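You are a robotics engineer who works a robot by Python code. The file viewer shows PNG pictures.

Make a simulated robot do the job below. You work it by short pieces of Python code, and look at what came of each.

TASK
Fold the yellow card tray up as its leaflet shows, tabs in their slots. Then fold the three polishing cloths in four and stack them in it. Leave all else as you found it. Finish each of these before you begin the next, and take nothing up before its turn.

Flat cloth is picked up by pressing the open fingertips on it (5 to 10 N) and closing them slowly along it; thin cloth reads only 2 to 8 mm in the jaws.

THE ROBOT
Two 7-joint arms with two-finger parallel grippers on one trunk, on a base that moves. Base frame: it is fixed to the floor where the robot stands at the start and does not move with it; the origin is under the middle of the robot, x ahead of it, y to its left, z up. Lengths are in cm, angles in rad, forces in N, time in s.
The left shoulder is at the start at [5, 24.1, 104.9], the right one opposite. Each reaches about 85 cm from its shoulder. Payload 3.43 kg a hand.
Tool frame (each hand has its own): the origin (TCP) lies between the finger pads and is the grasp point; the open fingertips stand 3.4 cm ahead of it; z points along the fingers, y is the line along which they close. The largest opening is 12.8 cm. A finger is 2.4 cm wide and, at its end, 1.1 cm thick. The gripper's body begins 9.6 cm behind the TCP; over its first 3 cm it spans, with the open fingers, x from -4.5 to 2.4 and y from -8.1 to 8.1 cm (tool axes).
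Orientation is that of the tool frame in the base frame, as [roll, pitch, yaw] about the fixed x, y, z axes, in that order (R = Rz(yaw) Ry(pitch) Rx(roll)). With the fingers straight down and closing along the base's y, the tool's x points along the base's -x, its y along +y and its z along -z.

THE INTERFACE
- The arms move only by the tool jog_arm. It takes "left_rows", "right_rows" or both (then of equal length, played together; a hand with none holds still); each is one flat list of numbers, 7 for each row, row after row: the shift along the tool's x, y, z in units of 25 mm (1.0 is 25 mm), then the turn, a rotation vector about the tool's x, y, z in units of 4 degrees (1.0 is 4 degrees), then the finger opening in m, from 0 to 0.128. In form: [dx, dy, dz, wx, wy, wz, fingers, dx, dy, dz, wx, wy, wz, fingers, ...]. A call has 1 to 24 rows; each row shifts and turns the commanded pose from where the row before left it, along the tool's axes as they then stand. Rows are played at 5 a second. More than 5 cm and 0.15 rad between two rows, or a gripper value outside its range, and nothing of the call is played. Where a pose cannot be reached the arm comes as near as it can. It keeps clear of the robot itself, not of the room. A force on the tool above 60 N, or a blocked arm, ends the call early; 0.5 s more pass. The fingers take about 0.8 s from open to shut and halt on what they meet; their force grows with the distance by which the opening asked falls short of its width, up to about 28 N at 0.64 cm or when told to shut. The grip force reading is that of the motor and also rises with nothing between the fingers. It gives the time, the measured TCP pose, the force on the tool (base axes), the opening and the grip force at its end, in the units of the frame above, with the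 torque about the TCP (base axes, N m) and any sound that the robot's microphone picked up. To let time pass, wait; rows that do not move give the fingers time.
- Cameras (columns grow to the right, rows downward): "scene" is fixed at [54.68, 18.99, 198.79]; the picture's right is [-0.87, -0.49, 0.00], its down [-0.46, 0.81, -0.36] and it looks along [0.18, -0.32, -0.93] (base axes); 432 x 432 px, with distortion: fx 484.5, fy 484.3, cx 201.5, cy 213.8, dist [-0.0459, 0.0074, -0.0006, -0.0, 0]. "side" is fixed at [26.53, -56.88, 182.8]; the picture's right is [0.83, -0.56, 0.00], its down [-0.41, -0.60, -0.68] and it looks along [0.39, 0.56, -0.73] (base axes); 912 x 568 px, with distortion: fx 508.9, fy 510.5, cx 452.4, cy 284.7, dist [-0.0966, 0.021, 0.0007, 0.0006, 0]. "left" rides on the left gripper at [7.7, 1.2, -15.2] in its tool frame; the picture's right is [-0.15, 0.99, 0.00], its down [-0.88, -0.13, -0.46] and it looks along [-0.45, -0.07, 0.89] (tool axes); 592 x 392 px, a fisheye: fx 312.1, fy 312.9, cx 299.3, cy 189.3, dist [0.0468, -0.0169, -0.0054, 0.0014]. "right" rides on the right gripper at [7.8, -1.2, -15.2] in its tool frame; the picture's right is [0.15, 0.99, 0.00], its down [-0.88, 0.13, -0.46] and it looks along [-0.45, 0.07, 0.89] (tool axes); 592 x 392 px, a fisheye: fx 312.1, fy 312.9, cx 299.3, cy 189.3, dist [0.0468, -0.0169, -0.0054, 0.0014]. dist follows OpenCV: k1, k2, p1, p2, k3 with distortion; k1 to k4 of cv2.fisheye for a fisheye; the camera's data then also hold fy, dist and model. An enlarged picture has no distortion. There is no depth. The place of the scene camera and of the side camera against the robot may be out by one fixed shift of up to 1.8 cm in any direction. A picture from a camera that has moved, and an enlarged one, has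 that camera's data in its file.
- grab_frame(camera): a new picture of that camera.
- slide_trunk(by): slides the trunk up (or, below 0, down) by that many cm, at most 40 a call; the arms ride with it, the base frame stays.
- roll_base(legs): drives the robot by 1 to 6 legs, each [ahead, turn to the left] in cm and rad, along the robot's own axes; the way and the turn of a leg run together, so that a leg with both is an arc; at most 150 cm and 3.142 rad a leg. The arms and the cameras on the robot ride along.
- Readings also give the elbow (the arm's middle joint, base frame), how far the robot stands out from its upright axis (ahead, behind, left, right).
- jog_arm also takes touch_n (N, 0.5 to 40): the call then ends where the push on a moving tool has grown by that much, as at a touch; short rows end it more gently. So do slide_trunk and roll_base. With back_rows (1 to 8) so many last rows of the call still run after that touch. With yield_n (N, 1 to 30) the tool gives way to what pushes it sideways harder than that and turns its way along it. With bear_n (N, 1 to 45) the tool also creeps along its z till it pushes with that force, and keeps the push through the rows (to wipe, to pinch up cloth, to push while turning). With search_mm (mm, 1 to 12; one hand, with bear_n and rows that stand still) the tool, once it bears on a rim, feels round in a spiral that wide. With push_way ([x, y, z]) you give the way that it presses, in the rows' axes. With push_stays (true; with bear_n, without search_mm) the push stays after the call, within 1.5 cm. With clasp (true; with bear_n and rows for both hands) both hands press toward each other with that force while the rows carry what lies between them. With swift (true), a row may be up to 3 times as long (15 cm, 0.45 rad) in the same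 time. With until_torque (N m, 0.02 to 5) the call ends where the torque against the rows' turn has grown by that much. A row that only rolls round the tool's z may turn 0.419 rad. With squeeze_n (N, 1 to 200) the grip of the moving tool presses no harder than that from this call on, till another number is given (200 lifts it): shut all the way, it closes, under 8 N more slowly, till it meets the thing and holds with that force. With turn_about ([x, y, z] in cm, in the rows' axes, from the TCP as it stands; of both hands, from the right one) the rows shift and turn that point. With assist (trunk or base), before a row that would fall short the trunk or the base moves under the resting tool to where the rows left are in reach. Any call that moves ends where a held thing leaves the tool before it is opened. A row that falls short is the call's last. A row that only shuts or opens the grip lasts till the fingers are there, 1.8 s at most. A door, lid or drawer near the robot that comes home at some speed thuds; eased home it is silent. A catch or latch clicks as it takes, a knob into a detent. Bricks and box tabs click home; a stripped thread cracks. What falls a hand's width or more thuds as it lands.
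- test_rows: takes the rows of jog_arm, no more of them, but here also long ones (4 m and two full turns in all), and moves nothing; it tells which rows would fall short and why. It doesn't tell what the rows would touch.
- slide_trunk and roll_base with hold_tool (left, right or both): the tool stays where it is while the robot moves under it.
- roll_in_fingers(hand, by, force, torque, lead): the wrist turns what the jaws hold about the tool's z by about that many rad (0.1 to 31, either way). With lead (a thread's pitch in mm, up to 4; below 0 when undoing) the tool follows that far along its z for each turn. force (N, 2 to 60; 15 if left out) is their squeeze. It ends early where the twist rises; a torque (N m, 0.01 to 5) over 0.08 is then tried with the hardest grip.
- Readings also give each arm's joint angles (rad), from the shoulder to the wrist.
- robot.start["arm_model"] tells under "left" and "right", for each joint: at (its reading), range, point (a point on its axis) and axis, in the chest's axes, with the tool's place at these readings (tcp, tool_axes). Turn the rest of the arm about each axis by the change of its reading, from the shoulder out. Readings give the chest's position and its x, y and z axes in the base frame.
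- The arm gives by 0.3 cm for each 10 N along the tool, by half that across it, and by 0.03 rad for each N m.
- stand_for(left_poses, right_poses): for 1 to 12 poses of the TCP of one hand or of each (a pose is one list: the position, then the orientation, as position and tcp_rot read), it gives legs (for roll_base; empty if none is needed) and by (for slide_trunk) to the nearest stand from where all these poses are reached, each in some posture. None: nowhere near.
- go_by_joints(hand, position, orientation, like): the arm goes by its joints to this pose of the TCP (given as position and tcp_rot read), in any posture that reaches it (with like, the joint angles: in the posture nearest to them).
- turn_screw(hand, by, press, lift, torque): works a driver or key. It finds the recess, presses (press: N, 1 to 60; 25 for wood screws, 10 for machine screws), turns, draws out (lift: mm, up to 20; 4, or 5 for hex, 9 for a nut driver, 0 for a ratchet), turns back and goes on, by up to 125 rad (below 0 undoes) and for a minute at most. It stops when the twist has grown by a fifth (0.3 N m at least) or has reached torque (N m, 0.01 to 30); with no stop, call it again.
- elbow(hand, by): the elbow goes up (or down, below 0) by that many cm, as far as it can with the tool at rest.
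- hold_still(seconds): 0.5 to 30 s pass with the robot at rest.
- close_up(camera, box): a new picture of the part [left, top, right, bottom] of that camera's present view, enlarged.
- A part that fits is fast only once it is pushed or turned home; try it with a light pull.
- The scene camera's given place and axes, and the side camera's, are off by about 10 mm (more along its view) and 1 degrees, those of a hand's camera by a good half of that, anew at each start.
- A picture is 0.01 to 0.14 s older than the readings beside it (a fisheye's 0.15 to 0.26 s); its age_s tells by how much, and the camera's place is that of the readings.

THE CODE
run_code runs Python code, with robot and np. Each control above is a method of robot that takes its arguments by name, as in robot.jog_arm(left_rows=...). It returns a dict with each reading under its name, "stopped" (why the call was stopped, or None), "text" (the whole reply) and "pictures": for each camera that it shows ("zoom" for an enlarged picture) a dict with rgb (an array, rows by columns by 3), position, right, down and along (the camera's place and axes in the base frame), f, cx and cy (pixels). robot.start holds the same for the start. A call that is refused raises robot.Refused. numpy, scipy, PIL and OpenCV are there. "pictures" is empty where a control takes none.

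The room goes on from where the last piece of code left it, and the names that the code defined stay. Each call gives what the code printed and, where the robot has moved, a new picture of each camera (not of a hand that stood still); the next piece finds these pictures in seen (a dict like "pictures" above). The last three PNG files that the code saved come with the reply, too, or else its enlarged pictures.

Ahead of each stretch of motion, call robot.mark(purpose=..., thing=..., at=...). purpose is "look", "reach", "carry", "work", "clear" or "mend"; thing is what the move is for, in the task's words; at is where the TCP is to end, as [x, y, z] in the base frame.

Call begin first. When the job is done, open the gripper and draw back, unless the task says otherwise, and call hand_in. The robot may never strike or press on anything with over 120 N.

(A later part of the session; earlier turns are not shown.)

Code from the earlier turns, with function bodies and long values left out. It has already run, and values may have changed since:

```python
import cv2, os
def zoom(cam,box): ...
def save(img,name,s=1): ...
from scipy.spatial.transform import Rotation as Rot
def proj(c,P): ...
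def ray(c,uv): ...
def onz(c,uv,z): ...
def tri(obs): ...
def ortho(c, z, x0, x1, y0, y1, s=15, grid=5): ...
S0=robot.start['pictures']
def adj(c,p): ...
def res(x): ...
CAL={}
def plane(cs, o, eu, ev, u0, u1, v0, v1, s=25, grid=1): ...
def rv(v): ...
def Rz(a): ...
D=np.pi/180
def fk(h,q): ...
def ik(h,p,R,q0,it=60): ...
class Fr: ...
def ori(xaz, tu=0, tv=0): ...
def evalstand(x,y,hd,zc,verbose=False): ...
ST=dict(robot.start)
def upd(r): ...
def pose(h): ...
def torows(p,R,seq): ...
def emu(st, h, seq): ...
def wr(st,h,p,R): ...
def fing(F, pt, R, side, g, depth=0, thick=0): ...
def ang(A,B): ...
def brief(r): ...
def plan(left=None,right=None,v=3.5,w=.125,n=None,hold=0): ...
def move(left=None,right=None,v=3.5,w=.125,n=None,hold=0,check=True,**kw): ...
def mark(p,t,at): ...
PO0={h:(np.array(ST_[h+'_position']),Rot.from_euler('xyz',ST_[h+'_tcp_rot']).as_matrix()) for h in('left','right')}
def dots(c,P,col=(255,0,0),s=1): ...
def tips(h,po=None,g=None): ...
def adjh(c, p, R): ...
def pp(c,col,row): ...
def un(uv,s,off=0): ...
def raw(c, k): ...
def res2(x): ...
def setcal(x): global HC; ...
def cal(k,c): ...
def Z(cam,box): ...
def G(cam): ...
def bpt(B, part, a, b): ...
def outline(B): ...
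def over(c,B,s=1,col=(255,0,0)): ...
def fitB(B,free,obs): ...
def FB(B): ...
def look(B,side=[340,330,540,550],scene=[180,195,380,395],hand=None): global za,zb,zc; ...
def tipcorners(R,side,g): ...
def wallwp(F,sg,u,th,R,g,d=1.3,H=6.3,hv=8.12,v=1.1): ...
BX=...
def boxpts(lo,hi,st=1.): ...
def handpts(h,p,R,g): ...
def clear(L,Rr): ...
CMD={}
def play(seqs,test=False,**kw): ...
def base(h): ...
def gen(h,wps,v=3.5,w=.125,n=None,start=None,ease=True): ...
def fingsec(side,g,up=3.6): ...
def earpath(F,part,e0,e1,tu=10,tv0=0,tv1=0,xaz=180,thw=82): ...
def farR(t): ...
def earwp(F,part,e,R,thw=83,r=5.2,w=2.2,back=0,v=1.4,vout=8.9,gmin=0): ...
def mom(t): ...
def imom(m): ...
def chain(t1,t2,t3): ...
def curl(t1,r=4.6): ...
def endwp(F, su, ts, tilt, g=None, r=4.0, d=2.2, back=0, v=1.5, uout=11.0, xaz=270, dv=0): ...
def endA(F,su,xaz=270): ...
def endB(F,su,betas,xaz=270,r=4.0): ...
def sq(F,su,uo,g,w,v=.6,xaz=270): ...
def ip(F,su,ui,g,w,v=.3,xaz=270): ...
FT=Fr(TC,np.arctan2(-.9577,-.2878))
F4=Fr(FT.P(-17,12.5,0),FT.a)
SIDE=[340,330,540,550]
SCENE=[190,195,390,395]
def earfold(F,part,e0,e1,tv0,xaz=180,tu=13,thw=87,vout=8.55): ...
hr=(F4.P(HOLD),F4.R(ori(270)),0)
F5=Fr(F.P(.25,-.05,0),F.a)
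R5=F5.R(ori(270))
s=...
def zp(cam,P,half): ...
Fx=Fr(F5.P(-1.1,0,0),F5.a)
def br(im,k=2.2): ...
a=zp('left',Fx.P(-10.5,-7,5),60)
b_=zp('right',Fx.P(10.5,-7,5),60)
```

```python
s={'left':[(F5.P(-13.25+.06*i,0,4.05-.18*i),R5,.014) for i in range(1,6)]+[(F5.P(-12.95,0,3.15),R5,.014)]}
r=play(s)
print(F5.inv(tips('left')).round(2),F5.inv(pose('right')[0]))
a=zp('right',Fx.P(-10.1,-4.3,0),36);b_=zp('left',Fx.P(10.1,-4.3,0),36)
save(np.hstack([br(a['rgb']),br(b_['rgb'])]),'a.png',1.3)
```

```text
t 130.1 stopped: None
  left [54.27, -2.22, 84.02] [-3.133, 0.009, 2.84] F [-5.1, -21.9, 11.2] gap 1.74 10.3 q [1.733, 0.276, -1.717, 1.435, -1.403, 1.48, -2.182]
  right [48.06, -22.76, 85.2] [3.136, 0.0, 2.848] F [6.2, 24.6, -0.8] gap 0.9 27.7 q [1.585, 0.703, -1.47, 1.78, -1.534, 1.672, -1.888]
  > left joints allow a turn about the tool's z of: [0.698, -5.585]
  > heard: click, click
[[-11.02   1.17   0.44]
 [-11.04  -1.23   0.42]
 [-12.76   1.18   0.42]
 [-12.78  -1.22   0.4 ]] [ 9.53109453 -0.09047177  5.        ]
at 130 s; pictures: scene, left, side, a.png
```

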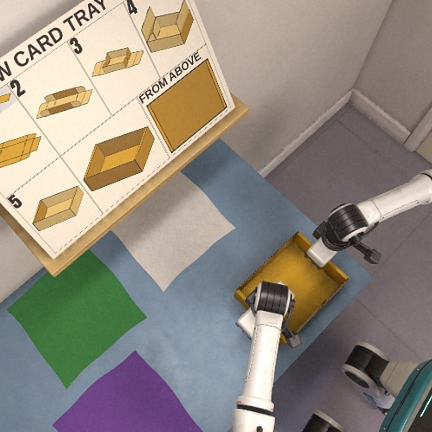

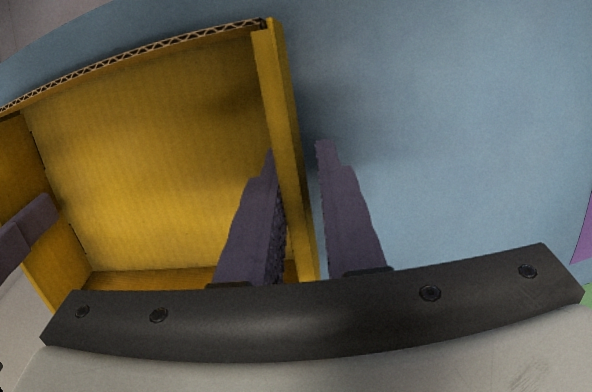

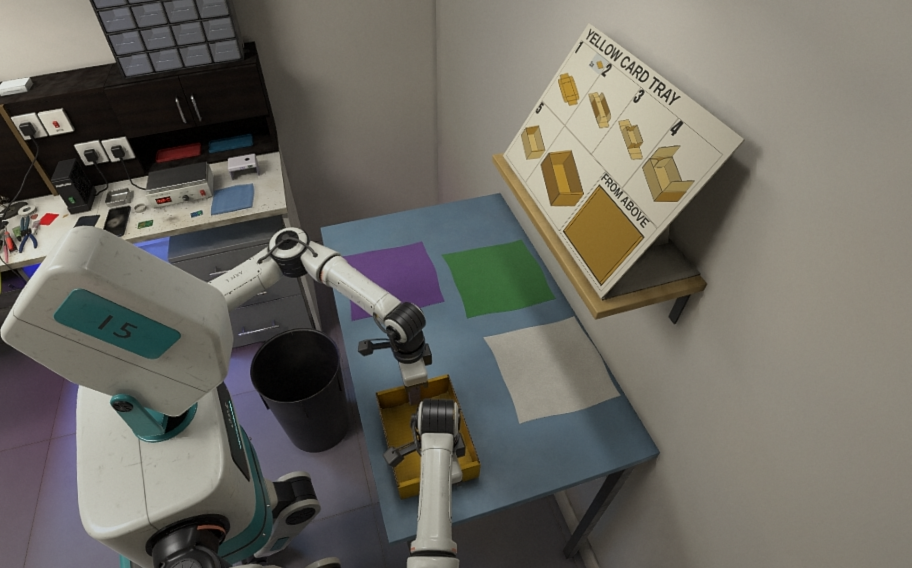

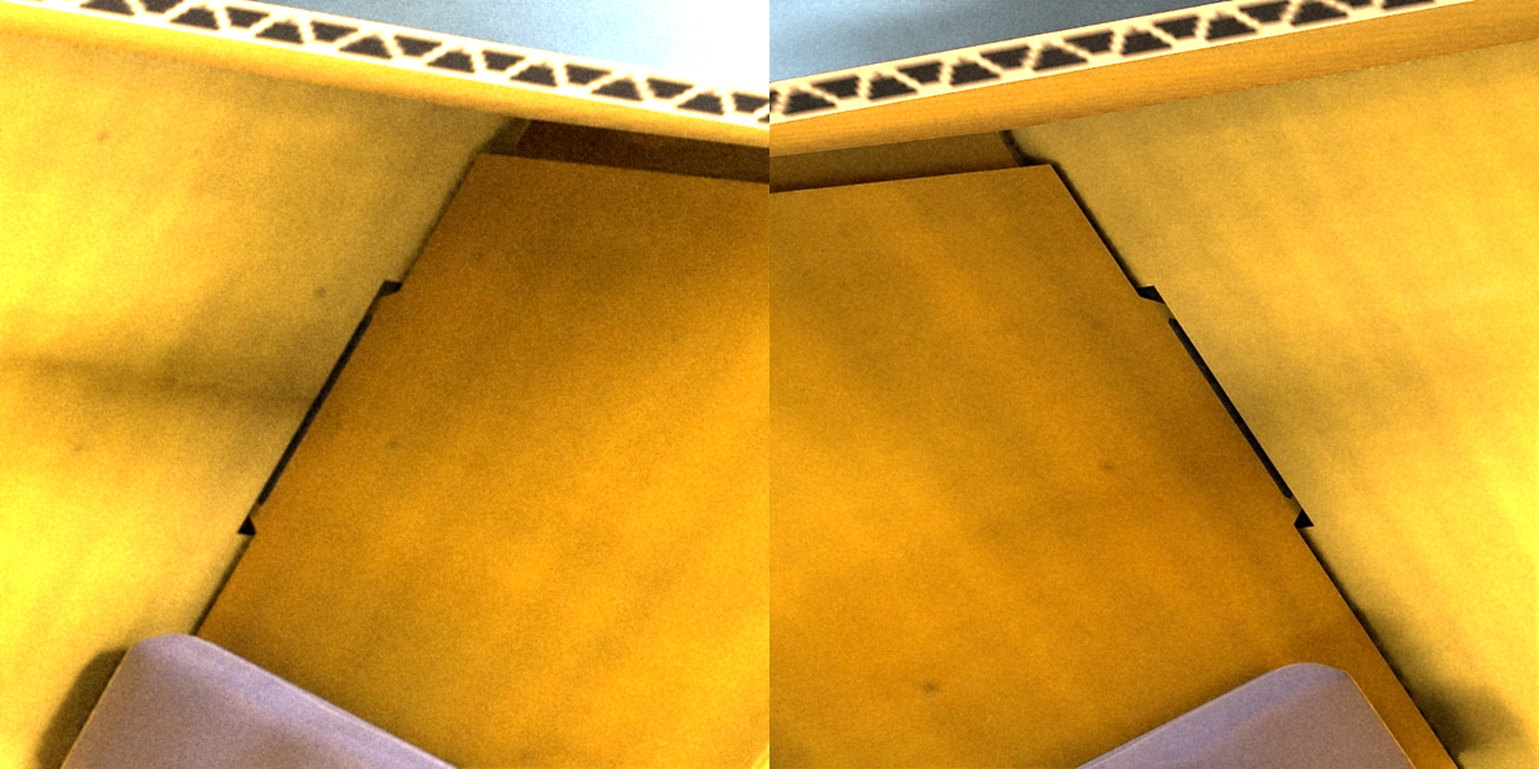

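```python
tu_,tv_=FT.M[:,0],FT.M[:,1];OT=np.r_[FT.o[:2],80.1]
def tiles(cam,x0,y0,x1,y1,s):
    return [Z(cam,[int(x),int(y),int(x+s),int(y+s*(1 if cam=='scene' else .62))]) for x in np.arange(x0,x1-s*.3,s*.85) for y in np.arange(y0,y1-s*.2,s*.85*(1 if cam=='scene' else .62))]
zs_=Z('side',[310,180,640,440]);zq=Z('scene',[0,160,272,432])
save(plane(zs_,OT,tu_,tv_,-98,2,-4,64,s=15,grid=4),'a.png');save(plane(zq,OT,tu_,tv_,-98,2,-4,64,s=15,grid=4),'b.png')
zbn=Z('side',[150,300,400,568]);save(zbn,'c.png',1.4)
sd0=adj(S0['side'],CAL['side']);sc0=adj(S0['scene'],CAL['scene']);cl0=adjh(S0['left'],HC['left'],PO0['left'][1]);cr0=adjh(S0['right'],HC['right'],PO0['right'][1])
print('shelf',FT.inv(tri([(sc0,[54,276]),(sd0,[493,156])])[0]),FT.inv(tri([(sc0,[248,107]),(sd0,[595,312])])[0]))
for z in(36,40,44):
    print(z,'rim',FT.inv(onz(cl0,np.array([[905,100],[1135,100],[1020,217]])/2.2,z)).round(1).tolist(),FT.inv(onz(sd0,[[251,371],[297,402],[297,328]],z)).round(1).tolist())
print('robot',FT.inv(ST['chest position']),ST['robot x, y, heading'],ST['stands out'],ST['trunk travel left (down, up)'])
```

```text
shelf [-55.20455653  38.45088391  42.2796679 ] [-10.0756617   38.64589216  42.81275467]
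36 rim [[-63.6, -13.6, -44.2], [-94.0, -22.6, -44.2], [-81.7, -3.8, -44.2]] [[-80.4, -34.1, -44.2], [-63.7, -20.0, -44.2], [-94.6, -16.8, -44.2]]
40 rim [[-62.2, -13.4, -40.2], [-91.1, -22.0, -40.2], [-79.4, -4.1, -40.2]] [[-77.3, -33.1, -40.2], [-61.2, -19.4, -40.2], [-91.2, -16.3, -40.2]]
44 rim [[-60.9, -13.2, -36.2], [-88.2, -21.3, -36.2], [-77.1, -4.4, -36.2]] [[-74.3, -32.2, -36.2], [-58.6, -18.8, -36.2], [-87.8, -15.8, -36.2]]
robot [-16.43009706 -35.66758767  24.79      ] [4.65, -0.42, -0.122] [54.0, 28.0, 37.0, 49.0] [-22.1, 18.0]
at 130 s; pictures: a.png, b.png, c.png
```

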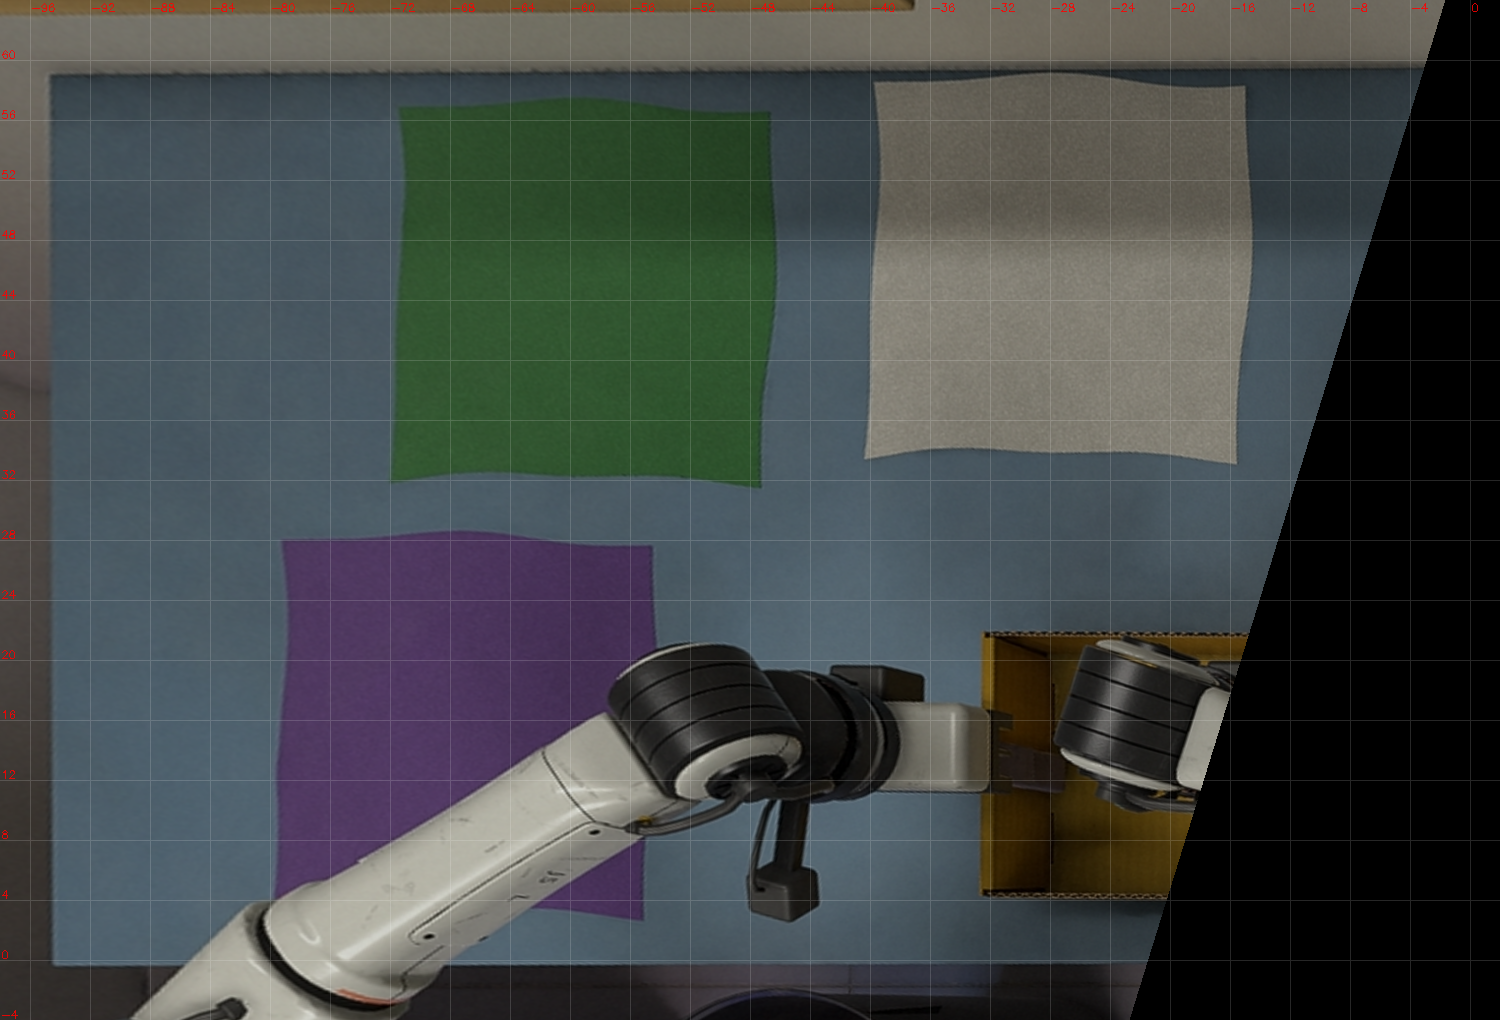

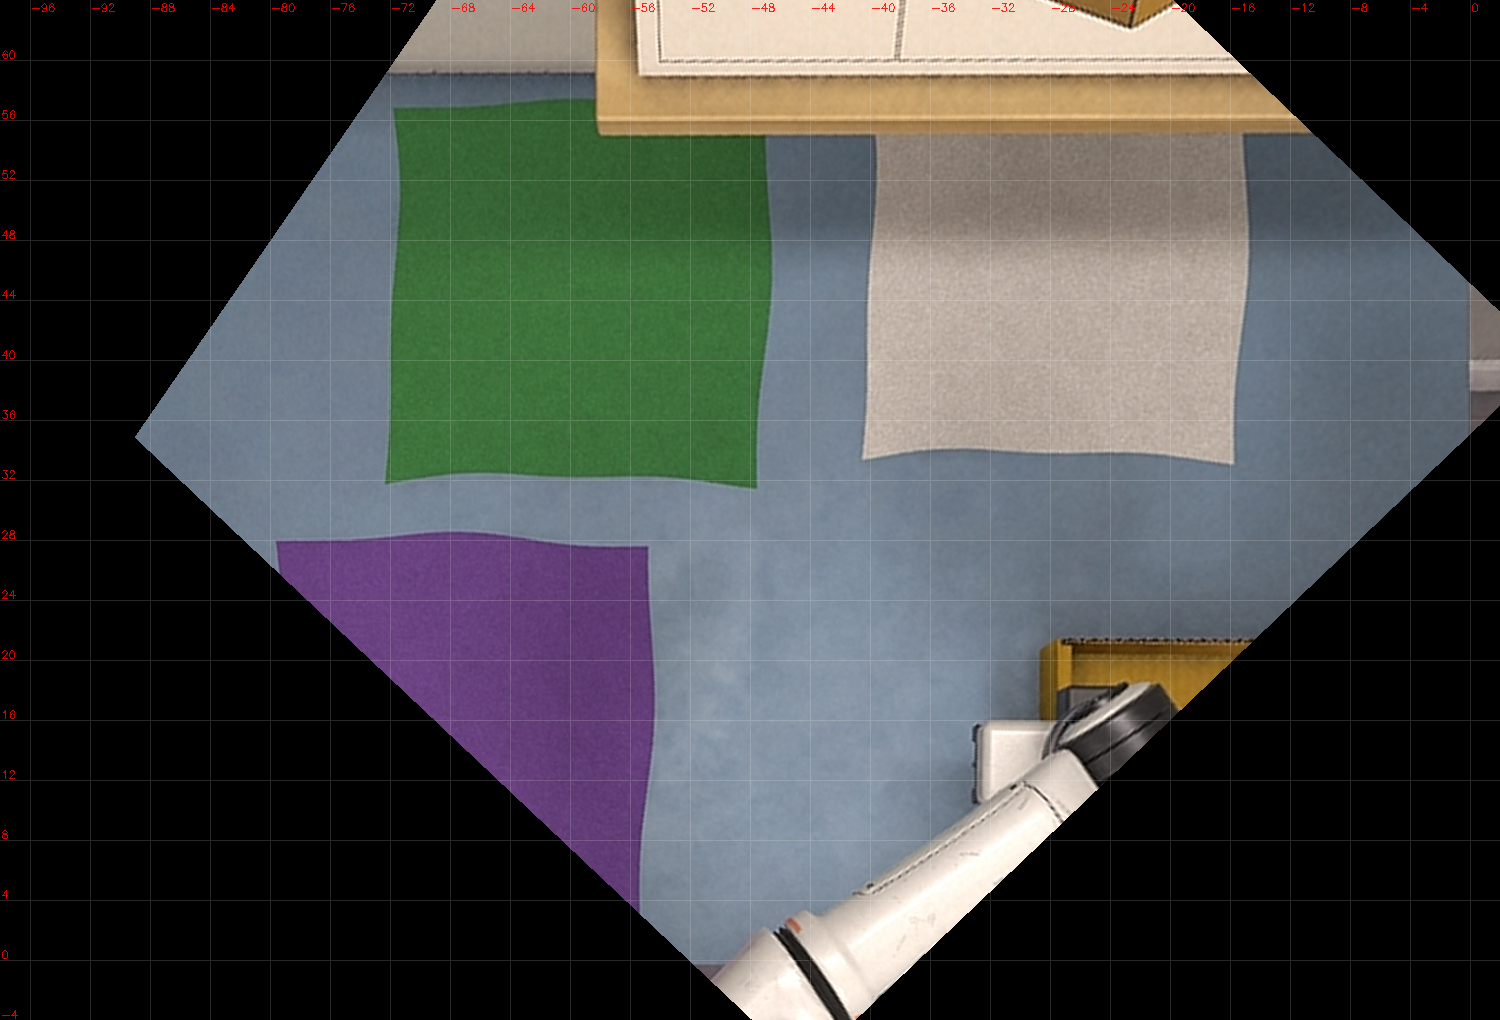

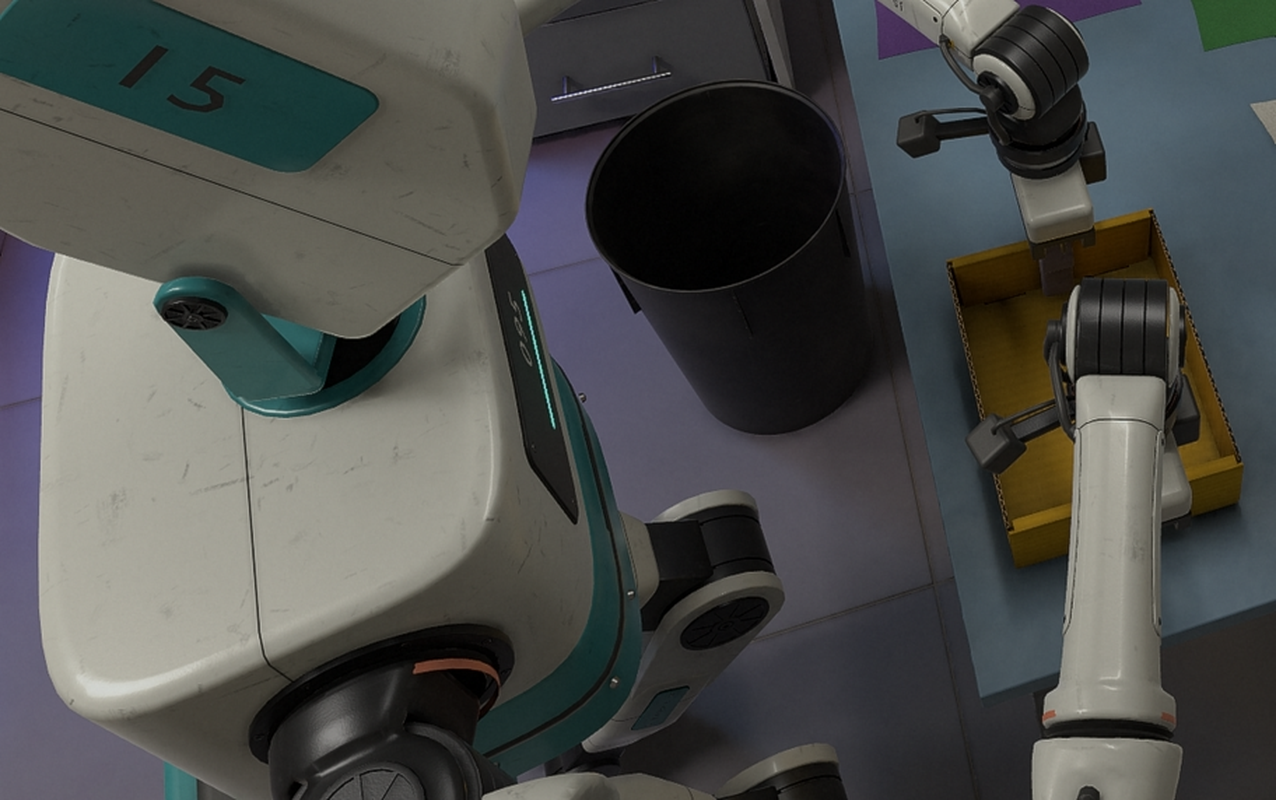

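```python
def camat(h,p,e):
    c=dict(S0[h]);p0,R0=PO0[h];R=Rot.from_euler('xyz',e).as_matrix();M=R@R0.T
    c['position']=np.array(p)+M@(c['position']-p0)
    for k in('right','down','along'):c[k]=M@c[k]
    return adjh(c,HC[h],R)
CH=Fr([4.76,-.27,0],-.12)
c61=camat('right',[28.65,-28.53,91.46],[-2.967,-0.227,1.159]);c96=camat('left',[41.35,4.08,90.84],[3.025,-0.222,-1.834]);c43=camat('right',[43.65,-30.21,89.18],[-2.663,-0.236,1.075])
for z in(8,16):print('wheel',z,CH.inv(onz(c61,[[196,136],[257,131],[256,118]],z)).round(1).tolist())
print('left knee hub',[CH.inv(x).round(1) if i==0 else x for i,x in enumerate(tri([(c96,[355,33]),(zbn,un((722,623),1.4))]))])
print('right knee hub',[CH.inv(x).round(1) if i==0 else x for i,x in enumerate(tri([(c96,[379,97]),(c61,[268,66])]))])
print('screw',[CH.inv(x).round(1) if i==0 else x for i,x in enumerate(tri([(c61,[116,49]),(zbn,un((614,683),1.4))]))])
for px in[(631,594),(583,398)]:
    for q in[(530,82),(554,131)]:print(px,q,[CH.inv(x).round(1) if i==0 else x for i,x in enumerate(tri([(c96,q),(zbn,un(px,1.4))]))])
for z in(65,75,80):print('hip',z,CH.inv(onz(c61,[[78,138],[130,120],[150,30]],z)).round(1).tolist())
def reach(u,v,hd,h,p,R,zc=104.93):
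    o=FT.P(u,v,0);return round(float(np.linalg.norm(wr((o[0],o[1],FT.a+np.pi/2+hd*D,zc),h,FT.P(p),FT.R(R)))))
jobs={'pur mid':[('left',(-77.5,15.5,3.4),ori(0,-6)),('right',(-57.2,15.3,3.4),ori(180,6))],'pur near':[('left',(-77.5,6,3.4),ori(0,-6)),('right',(-57.2,6,3.4),ori(180,6))],
'gr near':[('left',(-70,34,3.4),ori(0,-6)),('right',(-49.7,34,3.4),ori(180,6))],'wh near':[('left',(-38.3,36,3.4),ori(0,-6)),('right',(-18,36,3.4),ori(180,6))],'tray':[('left',(-17,12.5,5),ori(270)),('right',(-17,12.5,5),ori(270))]}
for st in[(-36,-21,0),(-36,-23,10),(-38,-21,0),(-34,-24,15)]:print(st,{k:[reach(*st,*x) for x in v] for k,v in jobs.items()})
```

```text
wheel 8 [[-18.6, -21.4, 8.0], [3.5, -22.7, 8.0], [3.7, -18.4, 8.0]]
wheel 16 [[-14.7, -21.5, 16.0], [5.6, -22.6, 16.0], [5.8, -18.7, 16.0]]
left knee hub [array([18.5, -3. , 60.2]), [2.5, 2.5]]
right knee hub [array([  1.1,   5.7, -11.2]), [5.9, 5.9]]
screw [array([ 11.7, -12.7,  84.8]), [0.08, 0.08]]
(631, 594) (530, 82) [array([10. ,  3.1, 76. ]), [6.38, 6.38]]
(631, 594) (554, 131) [array([11.6,  4.7, 79.9]), [9.22, 9.22]]
(583, 398) (530, 82) [array([14. ,  7.7, 84.8]), [0.0, 0.0]]
(583, 398) (554, 131) [array([13.3, 10.5, 84.5]), [2.29, 2.29]]
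hip 65 [[-15.6, -18.2, 65.0], [-2.6, -17.4, 65.0], [3.1, -3.7, 65.0]]
hip 75 [[-4.9, -19.1, 75.0], [5.0, -18.5, 75.0], [9.4, -7.9, 75.0]]
hip 80 [[0.4, -19.6, 80.0], [8.8, -19.0, 80.0], [12.5, -10.1, 80.0]]
(-36, -21, 0) {'pur mid': [37, 53], 'pur near': [30, 48], 'gr near': [52, 61], 'wh near': [56, 52], 'tray': [52, 29]}
(-36, -23, 10) {'pur mid': [42, 51], 'pur near': [34, 46], 'gr near': [58, 59], 'wh near': [62, 50], 'tray': [56, 27]}
(-38, -21, 0) {'pur mid': [36, 51], 'pur near': [28, 46], 'gr near': [51, 60], 'wh near': [56, 52], 'tray': [53, 29]}
(-34, -24, 15) {'pur mid': [46, 51], 'pur near': [38, 47], 'gr near': [61, 59], 'wh near': [64, 49], 'tray': [56, 26]}
at 130 s; pictures: none, as the robot has not moved
```

```python
STAND=(-34,-20.3,0)
CN=Fr(list(FT.P(STAND[0],STAND[1],0)[:2])+[0],FT.a+np.pi/2)
def chest(): return Fr(list(ST['chest position'][:2])+[0],np.arctan2(ST['chest axes'][0][1],ST['chest axes'][0][0]))
CH=chest()
def now(p,R,g): return (CH.P(CN.inv(FT.P(p))),CH.M@CN.M.T@FT.R(R),g)
RL,RR=ori(0,-7),ori(180,7)
tl=now((-76.5,15.5,14),RL,.05);tr=now((-55.5,15.3,14),RR,.05)
Rr=F4.R(ori(270))
sl=[(F5.P(-11.4,0,3.9),R5,.018),(F5.P(-10.6,0,4.3),R5,.022),(F5.P(-10.55,0,4.4),R5,.032),(F5.P(-10.55,0,4.8),R5,.035)]
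sr=[(hr[0],Rr,0),(hr[0],Rr,0),(hr[0],Rr,.03),(hr[0]+[0,0,.3],Rr,.035)]
s=plan(left=[(F5.P(-10.55,0,13),R5,.04,2.5),tl],right=[(hr[0]+[0,0,8.5],Rr,.04,2.5),tr])
a=gen('left',[(F5.P(-10.55,0,13),R5,.04,2.5),tl],start=sl[-1],n=19);b=gen('right',[(hr[0]+[0,0,8.5],Rr,.04,2.5),tr],start=sr[-1],n=19)
n=max(len(a),len(b));a=gen('left',[(F5.P(-10.55,0,13),R5,.04,2.5),tl],start=sl[-1],n=n);b=gen('right',[(hr[0]+[0,0,8.5],Rr,.04,2.5),tr],start=sr[-1],n=n)
sl+=a;sr+=b;print([clear(x,y) for x,y in zip(sl,sr)])
mark('clear','yellow card tray',tl[0])
if min(clear(x,y) for x,y in zip(sl,sr))>1.5 and play({'left':sl,'right':sr},test=True): r=play({'left':sl,'right':sr})
BX.update(x=F4.o[0],y=F4.o[1],n=89,f=89);look(BX,SIDE,SCENE)
```

```text
[5.7, 4.9, 4.8, 4.8, 4.8, 4.8, 4.8, 5.0, 5.8, 5.6, 5.6, 5.8, 6.2, 6.9, 7.7, 7.3, 6.3, 5.5, 4.9, 4.5, 4.4, 4.4, 4.6]
23 rows: right hand would fall short: row 22, 23 (row 22: the arm would meet the robot's body; short by 1.1 cm and 0.035 rad; no clear posture reaches the last pose from here; it does with the tool turned by [0.314, -0.401, -0.052] rad about the base axes; with assist the robot looks for a place from which the rows are in reach)
at 130 s; pictures: scene, side, a.png, b.png
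```

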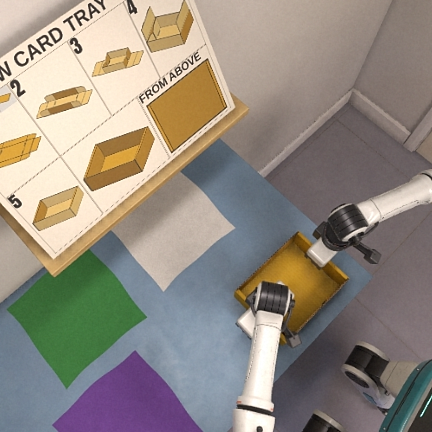

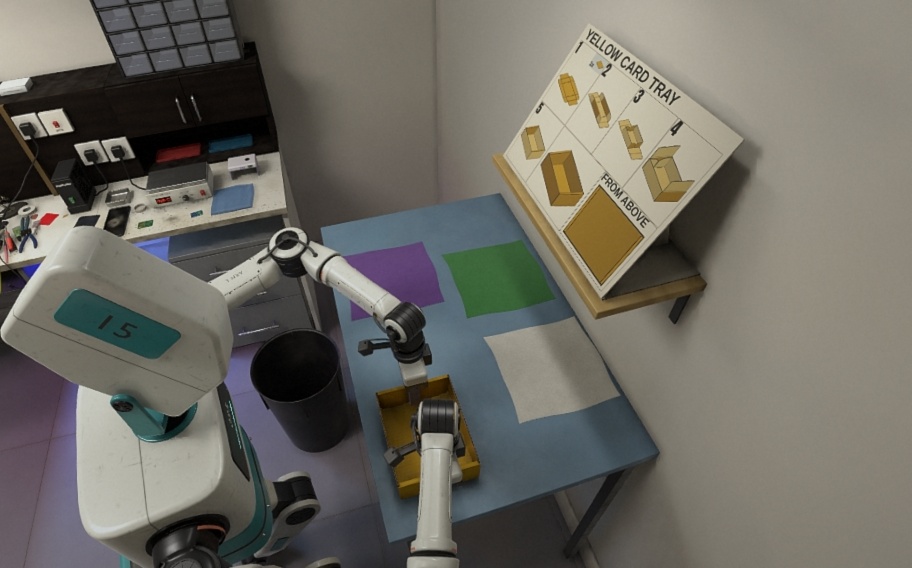

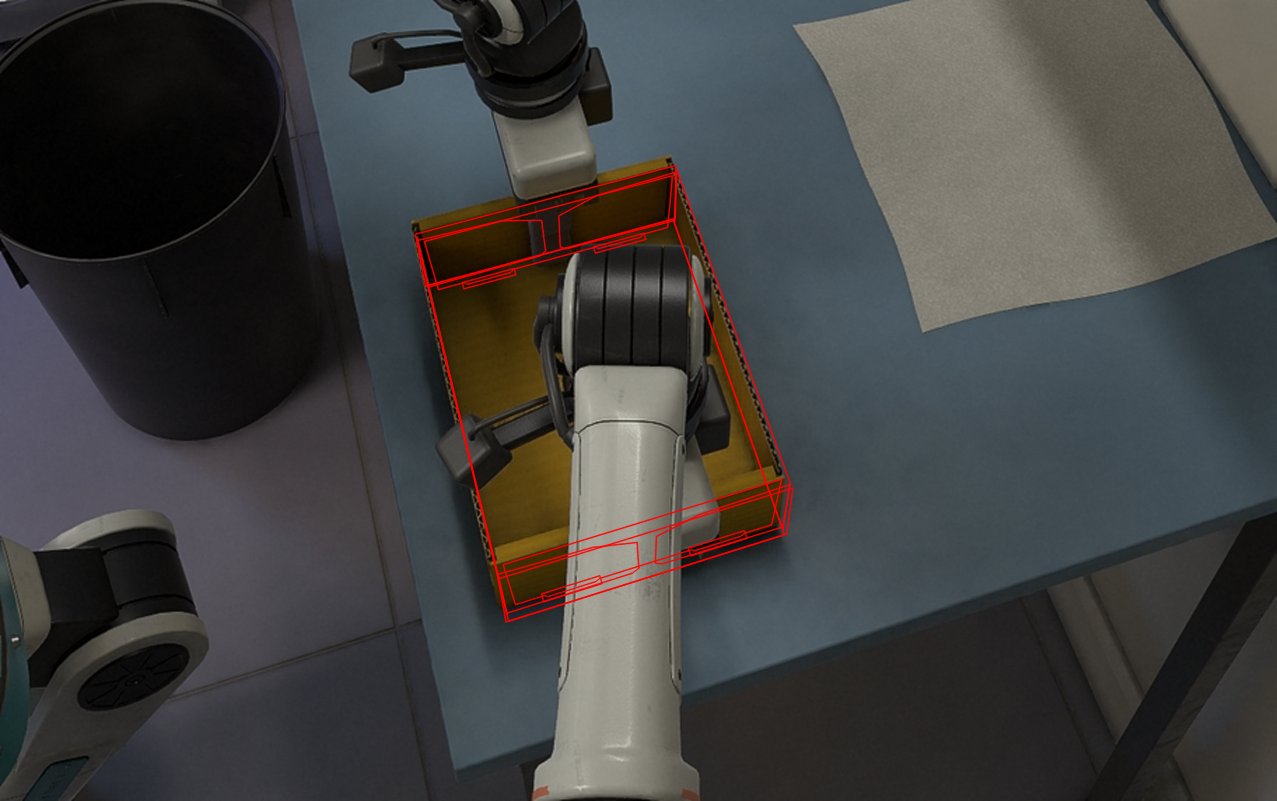

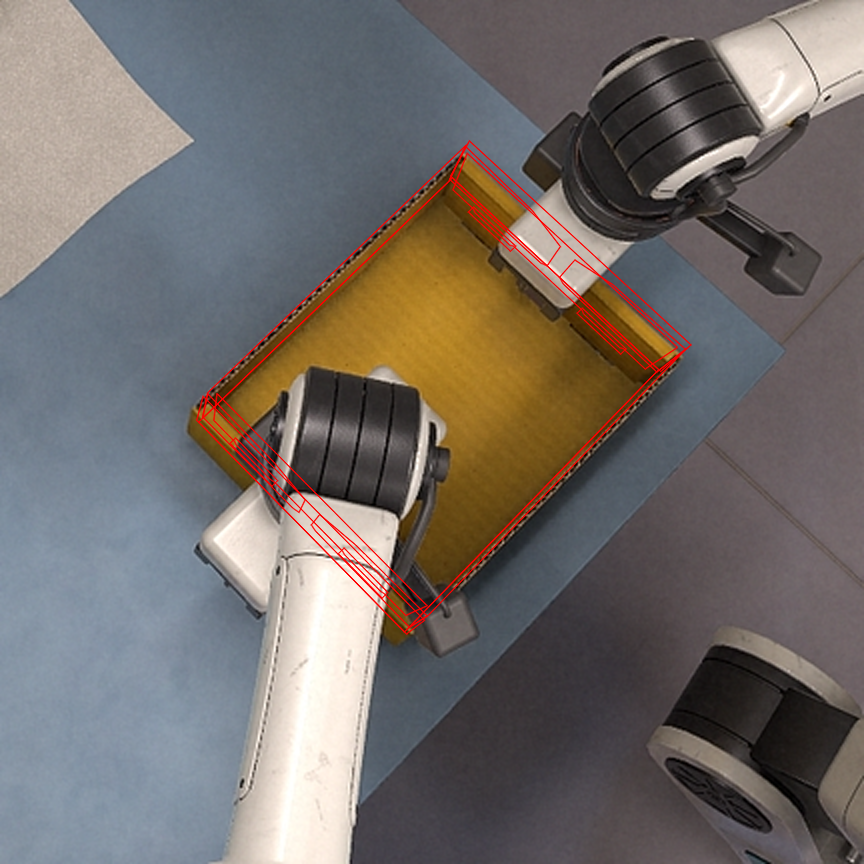

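```python
def setstand(st):
    global STAND,CN
    STAND=st;CN=Fr(list(FT.P(st[0],st[1],0)[:2])+[0],FT.a+np.pi/2+st[2]*D)
for st in[(-33.5,-21.5,15),(-33.5,-22,20)]:
    setstand(st)
    L=[now((-76.5,15.5,14),RL,.05),now((-77.5,15.5,3.4),RL,.05),now((-70,24,18),RL,0),now((-55,8,4),ori(0,-7,-25),0),now((-60,34,3.4),ori(270,0,-15),.12),now((-70,24,3.4),RL,.05)]
    Rq=[now((-55.5,15.3,14),RR,.05),now((-57.2,15.3,3.4),RR,.05),now((-49.7,24,18),RR,0),now((-34.7,8,4),ori(180,7,-25),0),now((-30,20,14),RR,.05),now((-49.7,24,3.4),RR,.05)]
    print(st,robot.test_rows(left_rows=torows(*pose('left'),L),right_rows=torows(*pose('right'),Rq))['text'])
```

```text
(-33.5, -21.5, 15) left hand would fall short: row 4 (row 4: joint 4 at its end (1 is at the shoulder); short by 1.6 cm and 0.035 rad; another posture of the arm reaches the last pose; with assist the robot looks for a place from which the rows are in reach)
right hand would fall short: row 4, 5 (row 4: joint 4 at its end (1 is at the shoulder); short by 1.3 cm and 0.017 rad; no clear posture reaches the last pose from here; it does with the base 10.0 cm ahead and 0.0 to the left; it does with the tool turned by [0.105, -0.244, -0.017] rad about the base axes; with assist the robot looks for a place from which the rows are in reach)
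(-33.5, -22, 20) right hand would fall short: row 4, 5 (row 4: joint 4 at its end (1 is at the shoulder); short by 2.8 cm and 0.052 rad; the last pose is in reach with the trunk moved by -15.0 cm; with assist the robot looks for a place from which the rows are in reach)
at 130 s; pictures: scene, side
```

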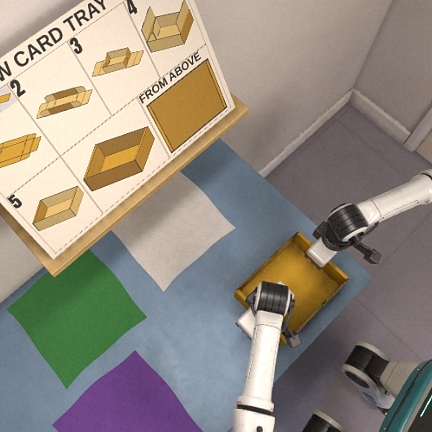

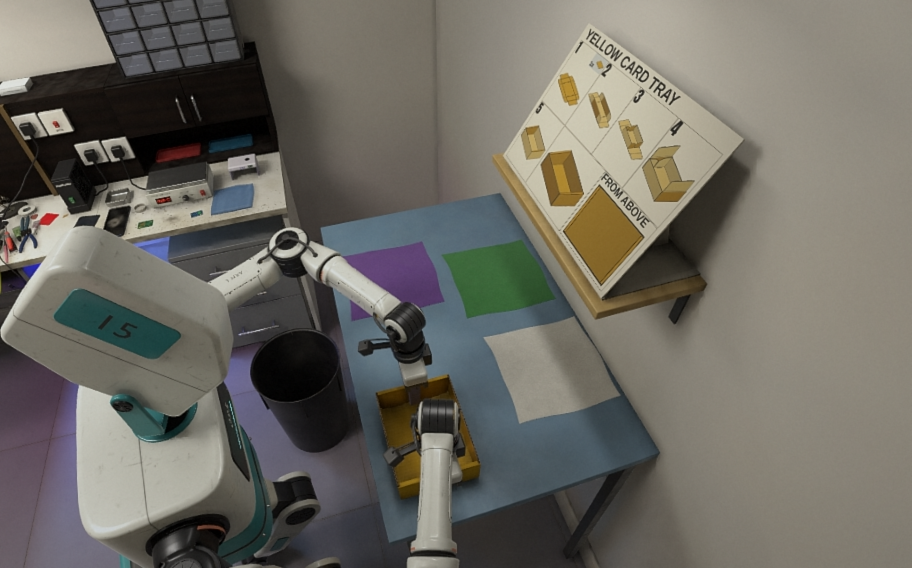

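```python
import inspect
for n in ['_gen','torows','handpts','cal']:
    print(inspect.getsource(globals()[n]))
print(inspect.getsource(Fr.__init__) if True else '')
print(ST['robot x, y, heading'],ST['chest position'],ST['stands out'])
CH=chest();print(FT.inv(CH.o),(CH.a-FT.a-np.pi/2)/D)
setstand((-33.5,-22,17))
RL=ori(0,-7);RR=ori(180,7)
hr0=F4.P(10.6,0,4.85);Rr=F4.R(ori(270))
Lw=[(F5.P(-11.4,0,3.9),R5,.018,.8),(F5.P(-10.6,0,4.3),R5,.022,.8),(F5.P(-10.55,0,4.4),R5,.032),(F5.P(-10.55,0,4.8),R5,.035),(F5.P(-10.55,0,13),R5,.035,2.5)]
Rw_=[(hr0,Rr,0),(hr0,Rr,0),(hr0,Rr,.03),(hr0+[0,0,.3],Rr,.035),(hr0+[0,0,8.5],Rr,.035,2.5)]
sL=gen('left',Lw);sR=gen('right',Rw_);print(len(sL),len(sR))
rl=now((-77.3,15.5,14),RL,.05);rr=now((-57.2,15.3,14),RR,.05);print(rl[0],rr[0],clear(rl,rr))
```

```text
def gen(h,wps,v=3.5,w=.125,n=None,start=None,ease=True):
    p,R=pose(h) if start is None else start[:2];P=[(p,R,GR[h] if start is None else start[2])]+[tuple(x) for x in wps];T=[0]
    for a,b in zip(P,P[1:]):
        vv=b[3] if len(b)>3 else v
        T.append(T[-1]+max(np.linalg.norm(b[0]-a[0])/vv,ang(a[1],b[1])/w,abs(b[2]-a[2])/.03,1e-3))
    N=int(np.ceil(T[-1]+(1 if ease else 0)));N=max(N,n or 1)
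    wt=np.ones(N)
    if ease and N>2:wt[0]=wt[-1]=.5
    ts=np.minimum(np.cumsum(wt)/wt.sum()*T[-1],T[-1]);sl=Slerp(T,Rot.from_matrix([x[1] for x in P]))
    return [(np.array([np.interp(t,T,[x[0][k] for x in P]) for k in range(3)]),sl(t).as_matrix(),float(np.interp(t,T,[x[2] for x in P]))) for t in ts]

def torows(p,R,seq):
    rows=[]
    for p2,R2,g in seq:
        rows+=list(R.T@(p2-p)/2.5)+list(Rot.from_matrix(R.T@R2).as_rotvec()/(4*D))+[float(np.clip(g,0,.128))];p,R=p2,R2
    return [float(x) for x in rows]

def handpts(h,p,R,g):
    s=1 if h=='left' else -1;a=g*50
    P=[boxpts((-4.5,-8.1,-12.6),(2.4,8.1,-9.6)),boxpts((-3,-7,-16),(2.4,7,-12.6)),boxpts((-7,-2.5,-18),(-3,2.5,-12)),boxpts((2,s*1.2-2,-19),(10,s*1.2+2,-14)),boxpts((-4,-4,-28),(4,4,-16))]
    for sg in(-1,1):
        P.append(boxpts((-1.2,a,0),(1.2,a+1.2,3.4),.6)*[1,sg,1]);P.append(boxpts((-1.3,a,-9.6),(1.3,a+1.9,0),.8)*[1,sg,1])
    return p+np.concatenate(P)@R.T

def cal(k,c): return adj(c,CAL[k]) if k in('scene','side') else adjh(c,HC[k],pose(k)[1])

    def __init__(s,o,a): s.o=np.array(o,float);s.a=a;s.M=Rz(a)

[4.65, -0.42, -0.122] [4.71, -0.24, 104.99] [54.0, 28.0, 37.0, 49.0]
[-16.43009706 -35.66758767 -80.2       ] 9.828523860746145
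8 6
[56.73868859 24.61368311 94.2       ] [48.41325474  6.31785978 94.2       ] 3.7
at 130 s; pictures: none, as the robot has not moved
```

```python
mark('clear','yellow card tray',F5.P(-10.55,0,13))
Lw=[(F5.P(-11.4,0,3.9),R5,.018),(F5.P(-10.6,0,4.3),R5,.022),(F5.P(-10.55,0,4.4),R5,.032),(F5.P(-10.55,0,4.8),R5,.035)]
Rw_=[(hr0,Rr,0),(hr0,Rr,0),(hr0,Rr,.03),(hr0+[0,0,.3],Rr,.035)]
sL=Lw+gen('left',[(F5.P(-10.55,0,13.2),R5,.035)],v=2.5,start=Lw[-1])
sR=Rw_+gen('right',[(hr0+[0,0,8.5],Rr,.035)],v=2.5,start=Rw_[-1],n=len(sL)-4)
print(len(sL),len(sR))
if play({'left':sL,'right':sR},test=True): r=play({'left':sL,'right':sR})
za=Z('side',[340,330,540,550]);zb=Z('scene',[180,195,380,395]);save(za,'a.png');save(zb,'b.png')
```

```text
9 9
9 rows: every row is in reach
t 132.4 stopped: None
  left [53.89, -3.63, 93.35] [3.14, -0.002, 2.847] F [-0.7, -1.6, 0.7] gap 3.45 0.1 q [1.864, 0.208, -1.616, 1.323, -1.297, 1.658, -2.196]
  right [47.9, -23.69, 93.58] [3.14, 0.002, 2.848] F [-1.9, 1.2, -0.2] gap 3.48 0.0 q [1.747, 0.696, -1.419, 1.724, -1.395, 1.806, -1.909]
  > left joints allow a turn about the tool's z of: [0.698, -5.585]
  > right joints allow a turn about the tool's z of: [5.236, -1.047]
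at 132 s; pictures: scene, right, left, side, a.png, b.png
```

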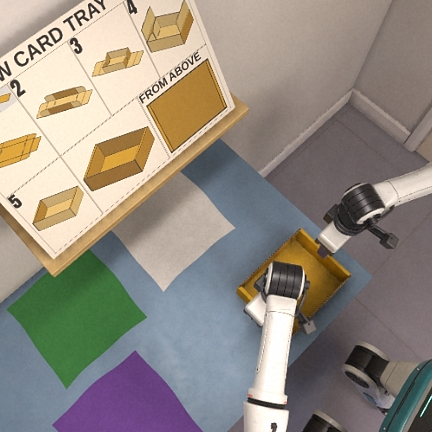

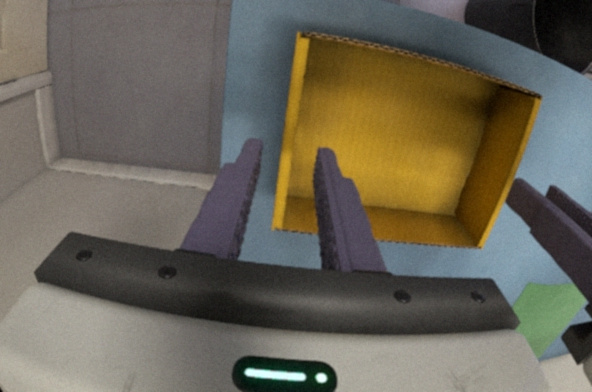

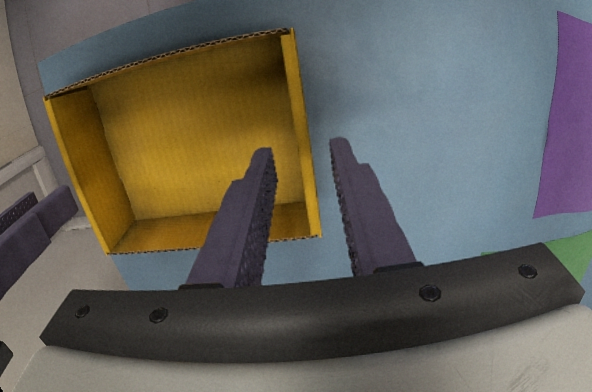

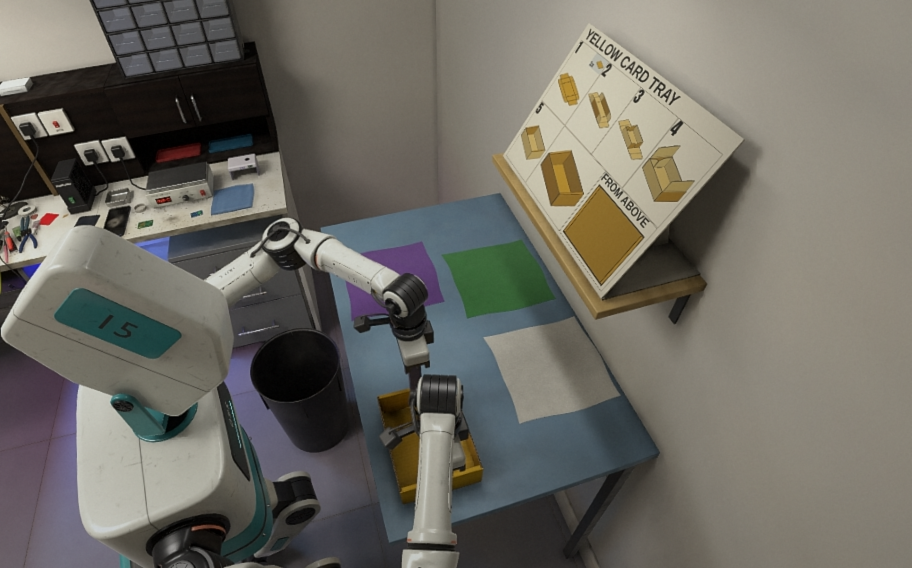

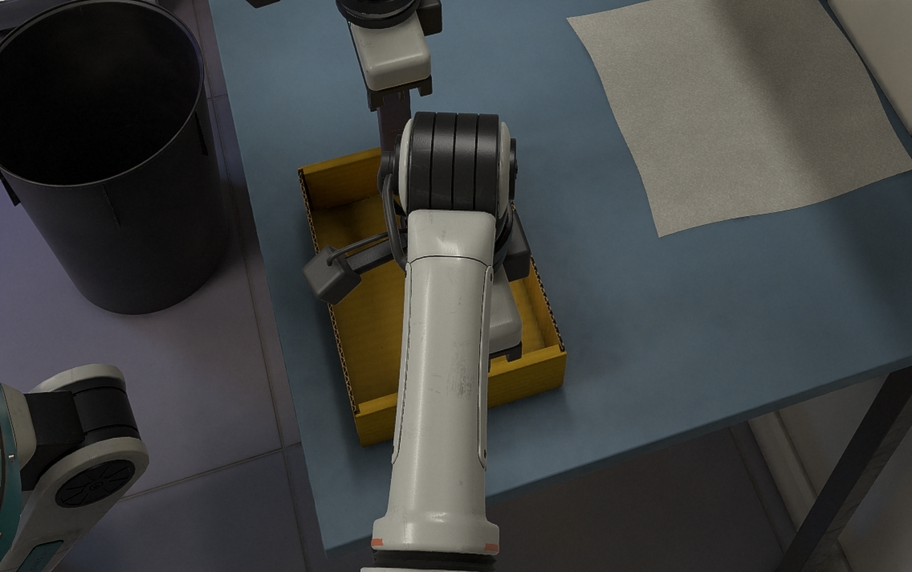

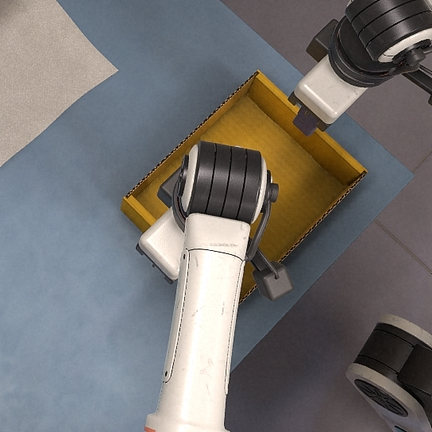

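```python
CH=chest();a=FT.inv(CH.o)[:2];h0=(CH.a-FT.a-np.pi/2)
d=np.array(STAND[:2])-a;ch=np.arctan2(-d[0],d[1]);h2=STAND[2]*D;h1=2*ch-h2;th=h1-h2
Ln=np.linalg.norm(d)*(th/2)/np.sin(th/2)
legs=[[0,float(h1-h0)],[float(Ln),float(-th)]];print(legs,ST['left_elbow'],ST['right_elbow'])
mark('reach','purple polishing cloth',FT.P(-67.3,15.4,5))
r=upd(robot.roll_base(legs=legs));brief(r);CMD['left']=CMD['right']=None
CH=chest();print(ST['robot x, y, heading'],FT.inv(CH.o),(CH.a-FT.a-np.pi/2)/D)
```

```text
[[0, 1.3289358680876555], [23.202696254020633, -1.2037699972294644]] [42.4, 24.0, 113.9] [29.1, -46.0, 109.8]
t 143.1 stopped: stopped in leg 2: the robot was blocked (the scanner: something stands in the base's way); the commanded pose is now the measured one
  left [68.37, 22.24, 93.32] [3.138, -0.003, 3.121] F [0.5, -2.3, 0.5] gap 3.45 0.1 q [1.862, 0.204, -1.614, 1.318, -1.297, 1.662, -2.196]
  right [68.02, 1.35, 93.61] [-3.14, 0.002, 3.122] F [-1.5, -0.4, 0.6] gap 3.48 0.1 q [1.747, 0.693, -1.419, 1.721, -1.396, 1.81, -1.911]
  > stops so far: 1
  > stopped in leg 2: the robot was blocked (the scanner: something stands in the base's way); the commanded pose is now the measured one
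[20.32, 12.19, 0.148] [-32.83237538 -24.48500004 -80.2       ] 25.492335676468475
at 143 s; pictures: scene, right, left, side
```

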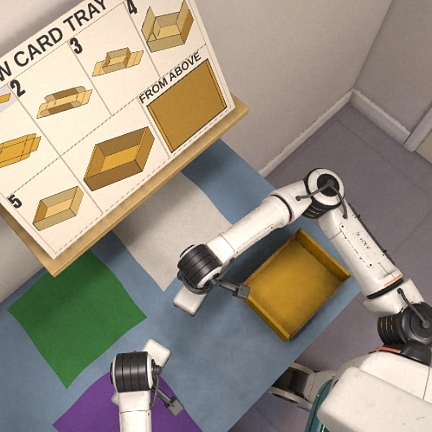

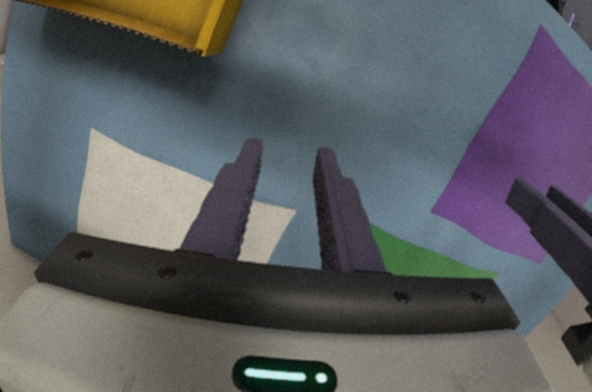

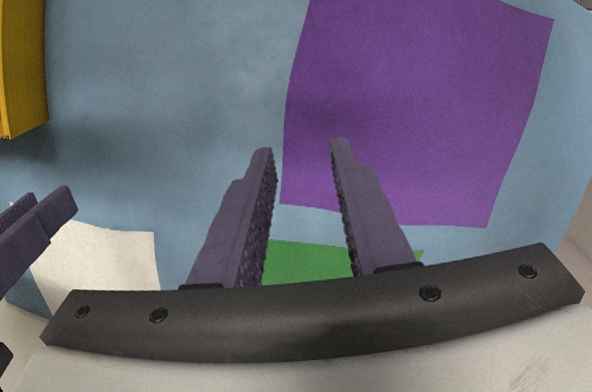

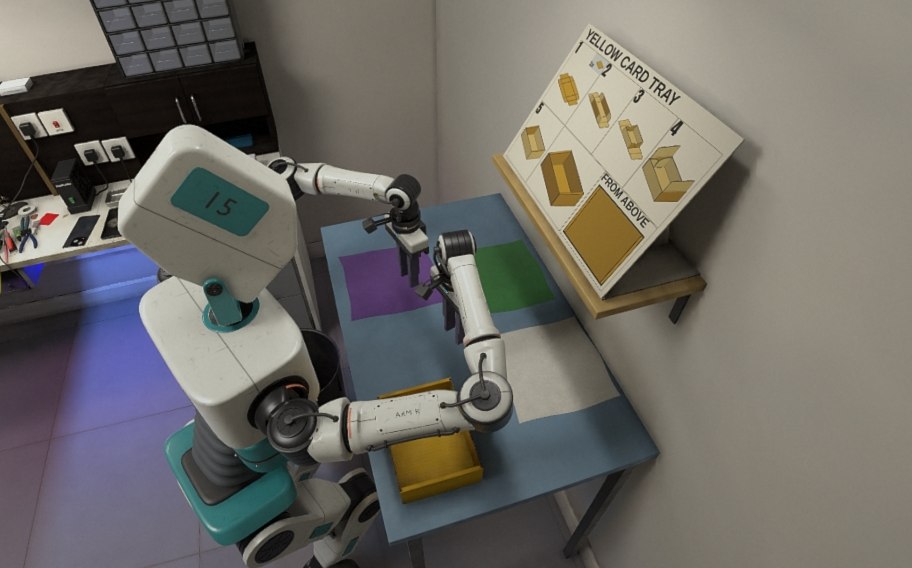

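```python
print(ST['stands out'],ST['chest position'])
za=Z('side',[160,300,420,568]);save(za,'a.png')
zb=Z('side',[370,220,500,360]);im=zb['rgb'].copy()
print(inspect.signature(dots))
for h in('left','right'):
    for uv in proj(zb,tips(h)): cv2.circle(im,tuple(int(round(x)) for x in uv),3,(255,255,0),1)
save(im,'b.png')
cl=G('left');cr=G('right')
save(np.concatenate([plane(c,OT,tu_,tv_,-85,-35,-2,35,s=16,grid=5) for c in(cl,cr)],1),'c.png')
```

```text
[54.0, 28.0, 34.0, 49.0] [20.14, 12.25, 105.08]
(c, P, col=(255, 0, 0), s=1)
at 143 s; pictures: a.png, b.png, c.png
```

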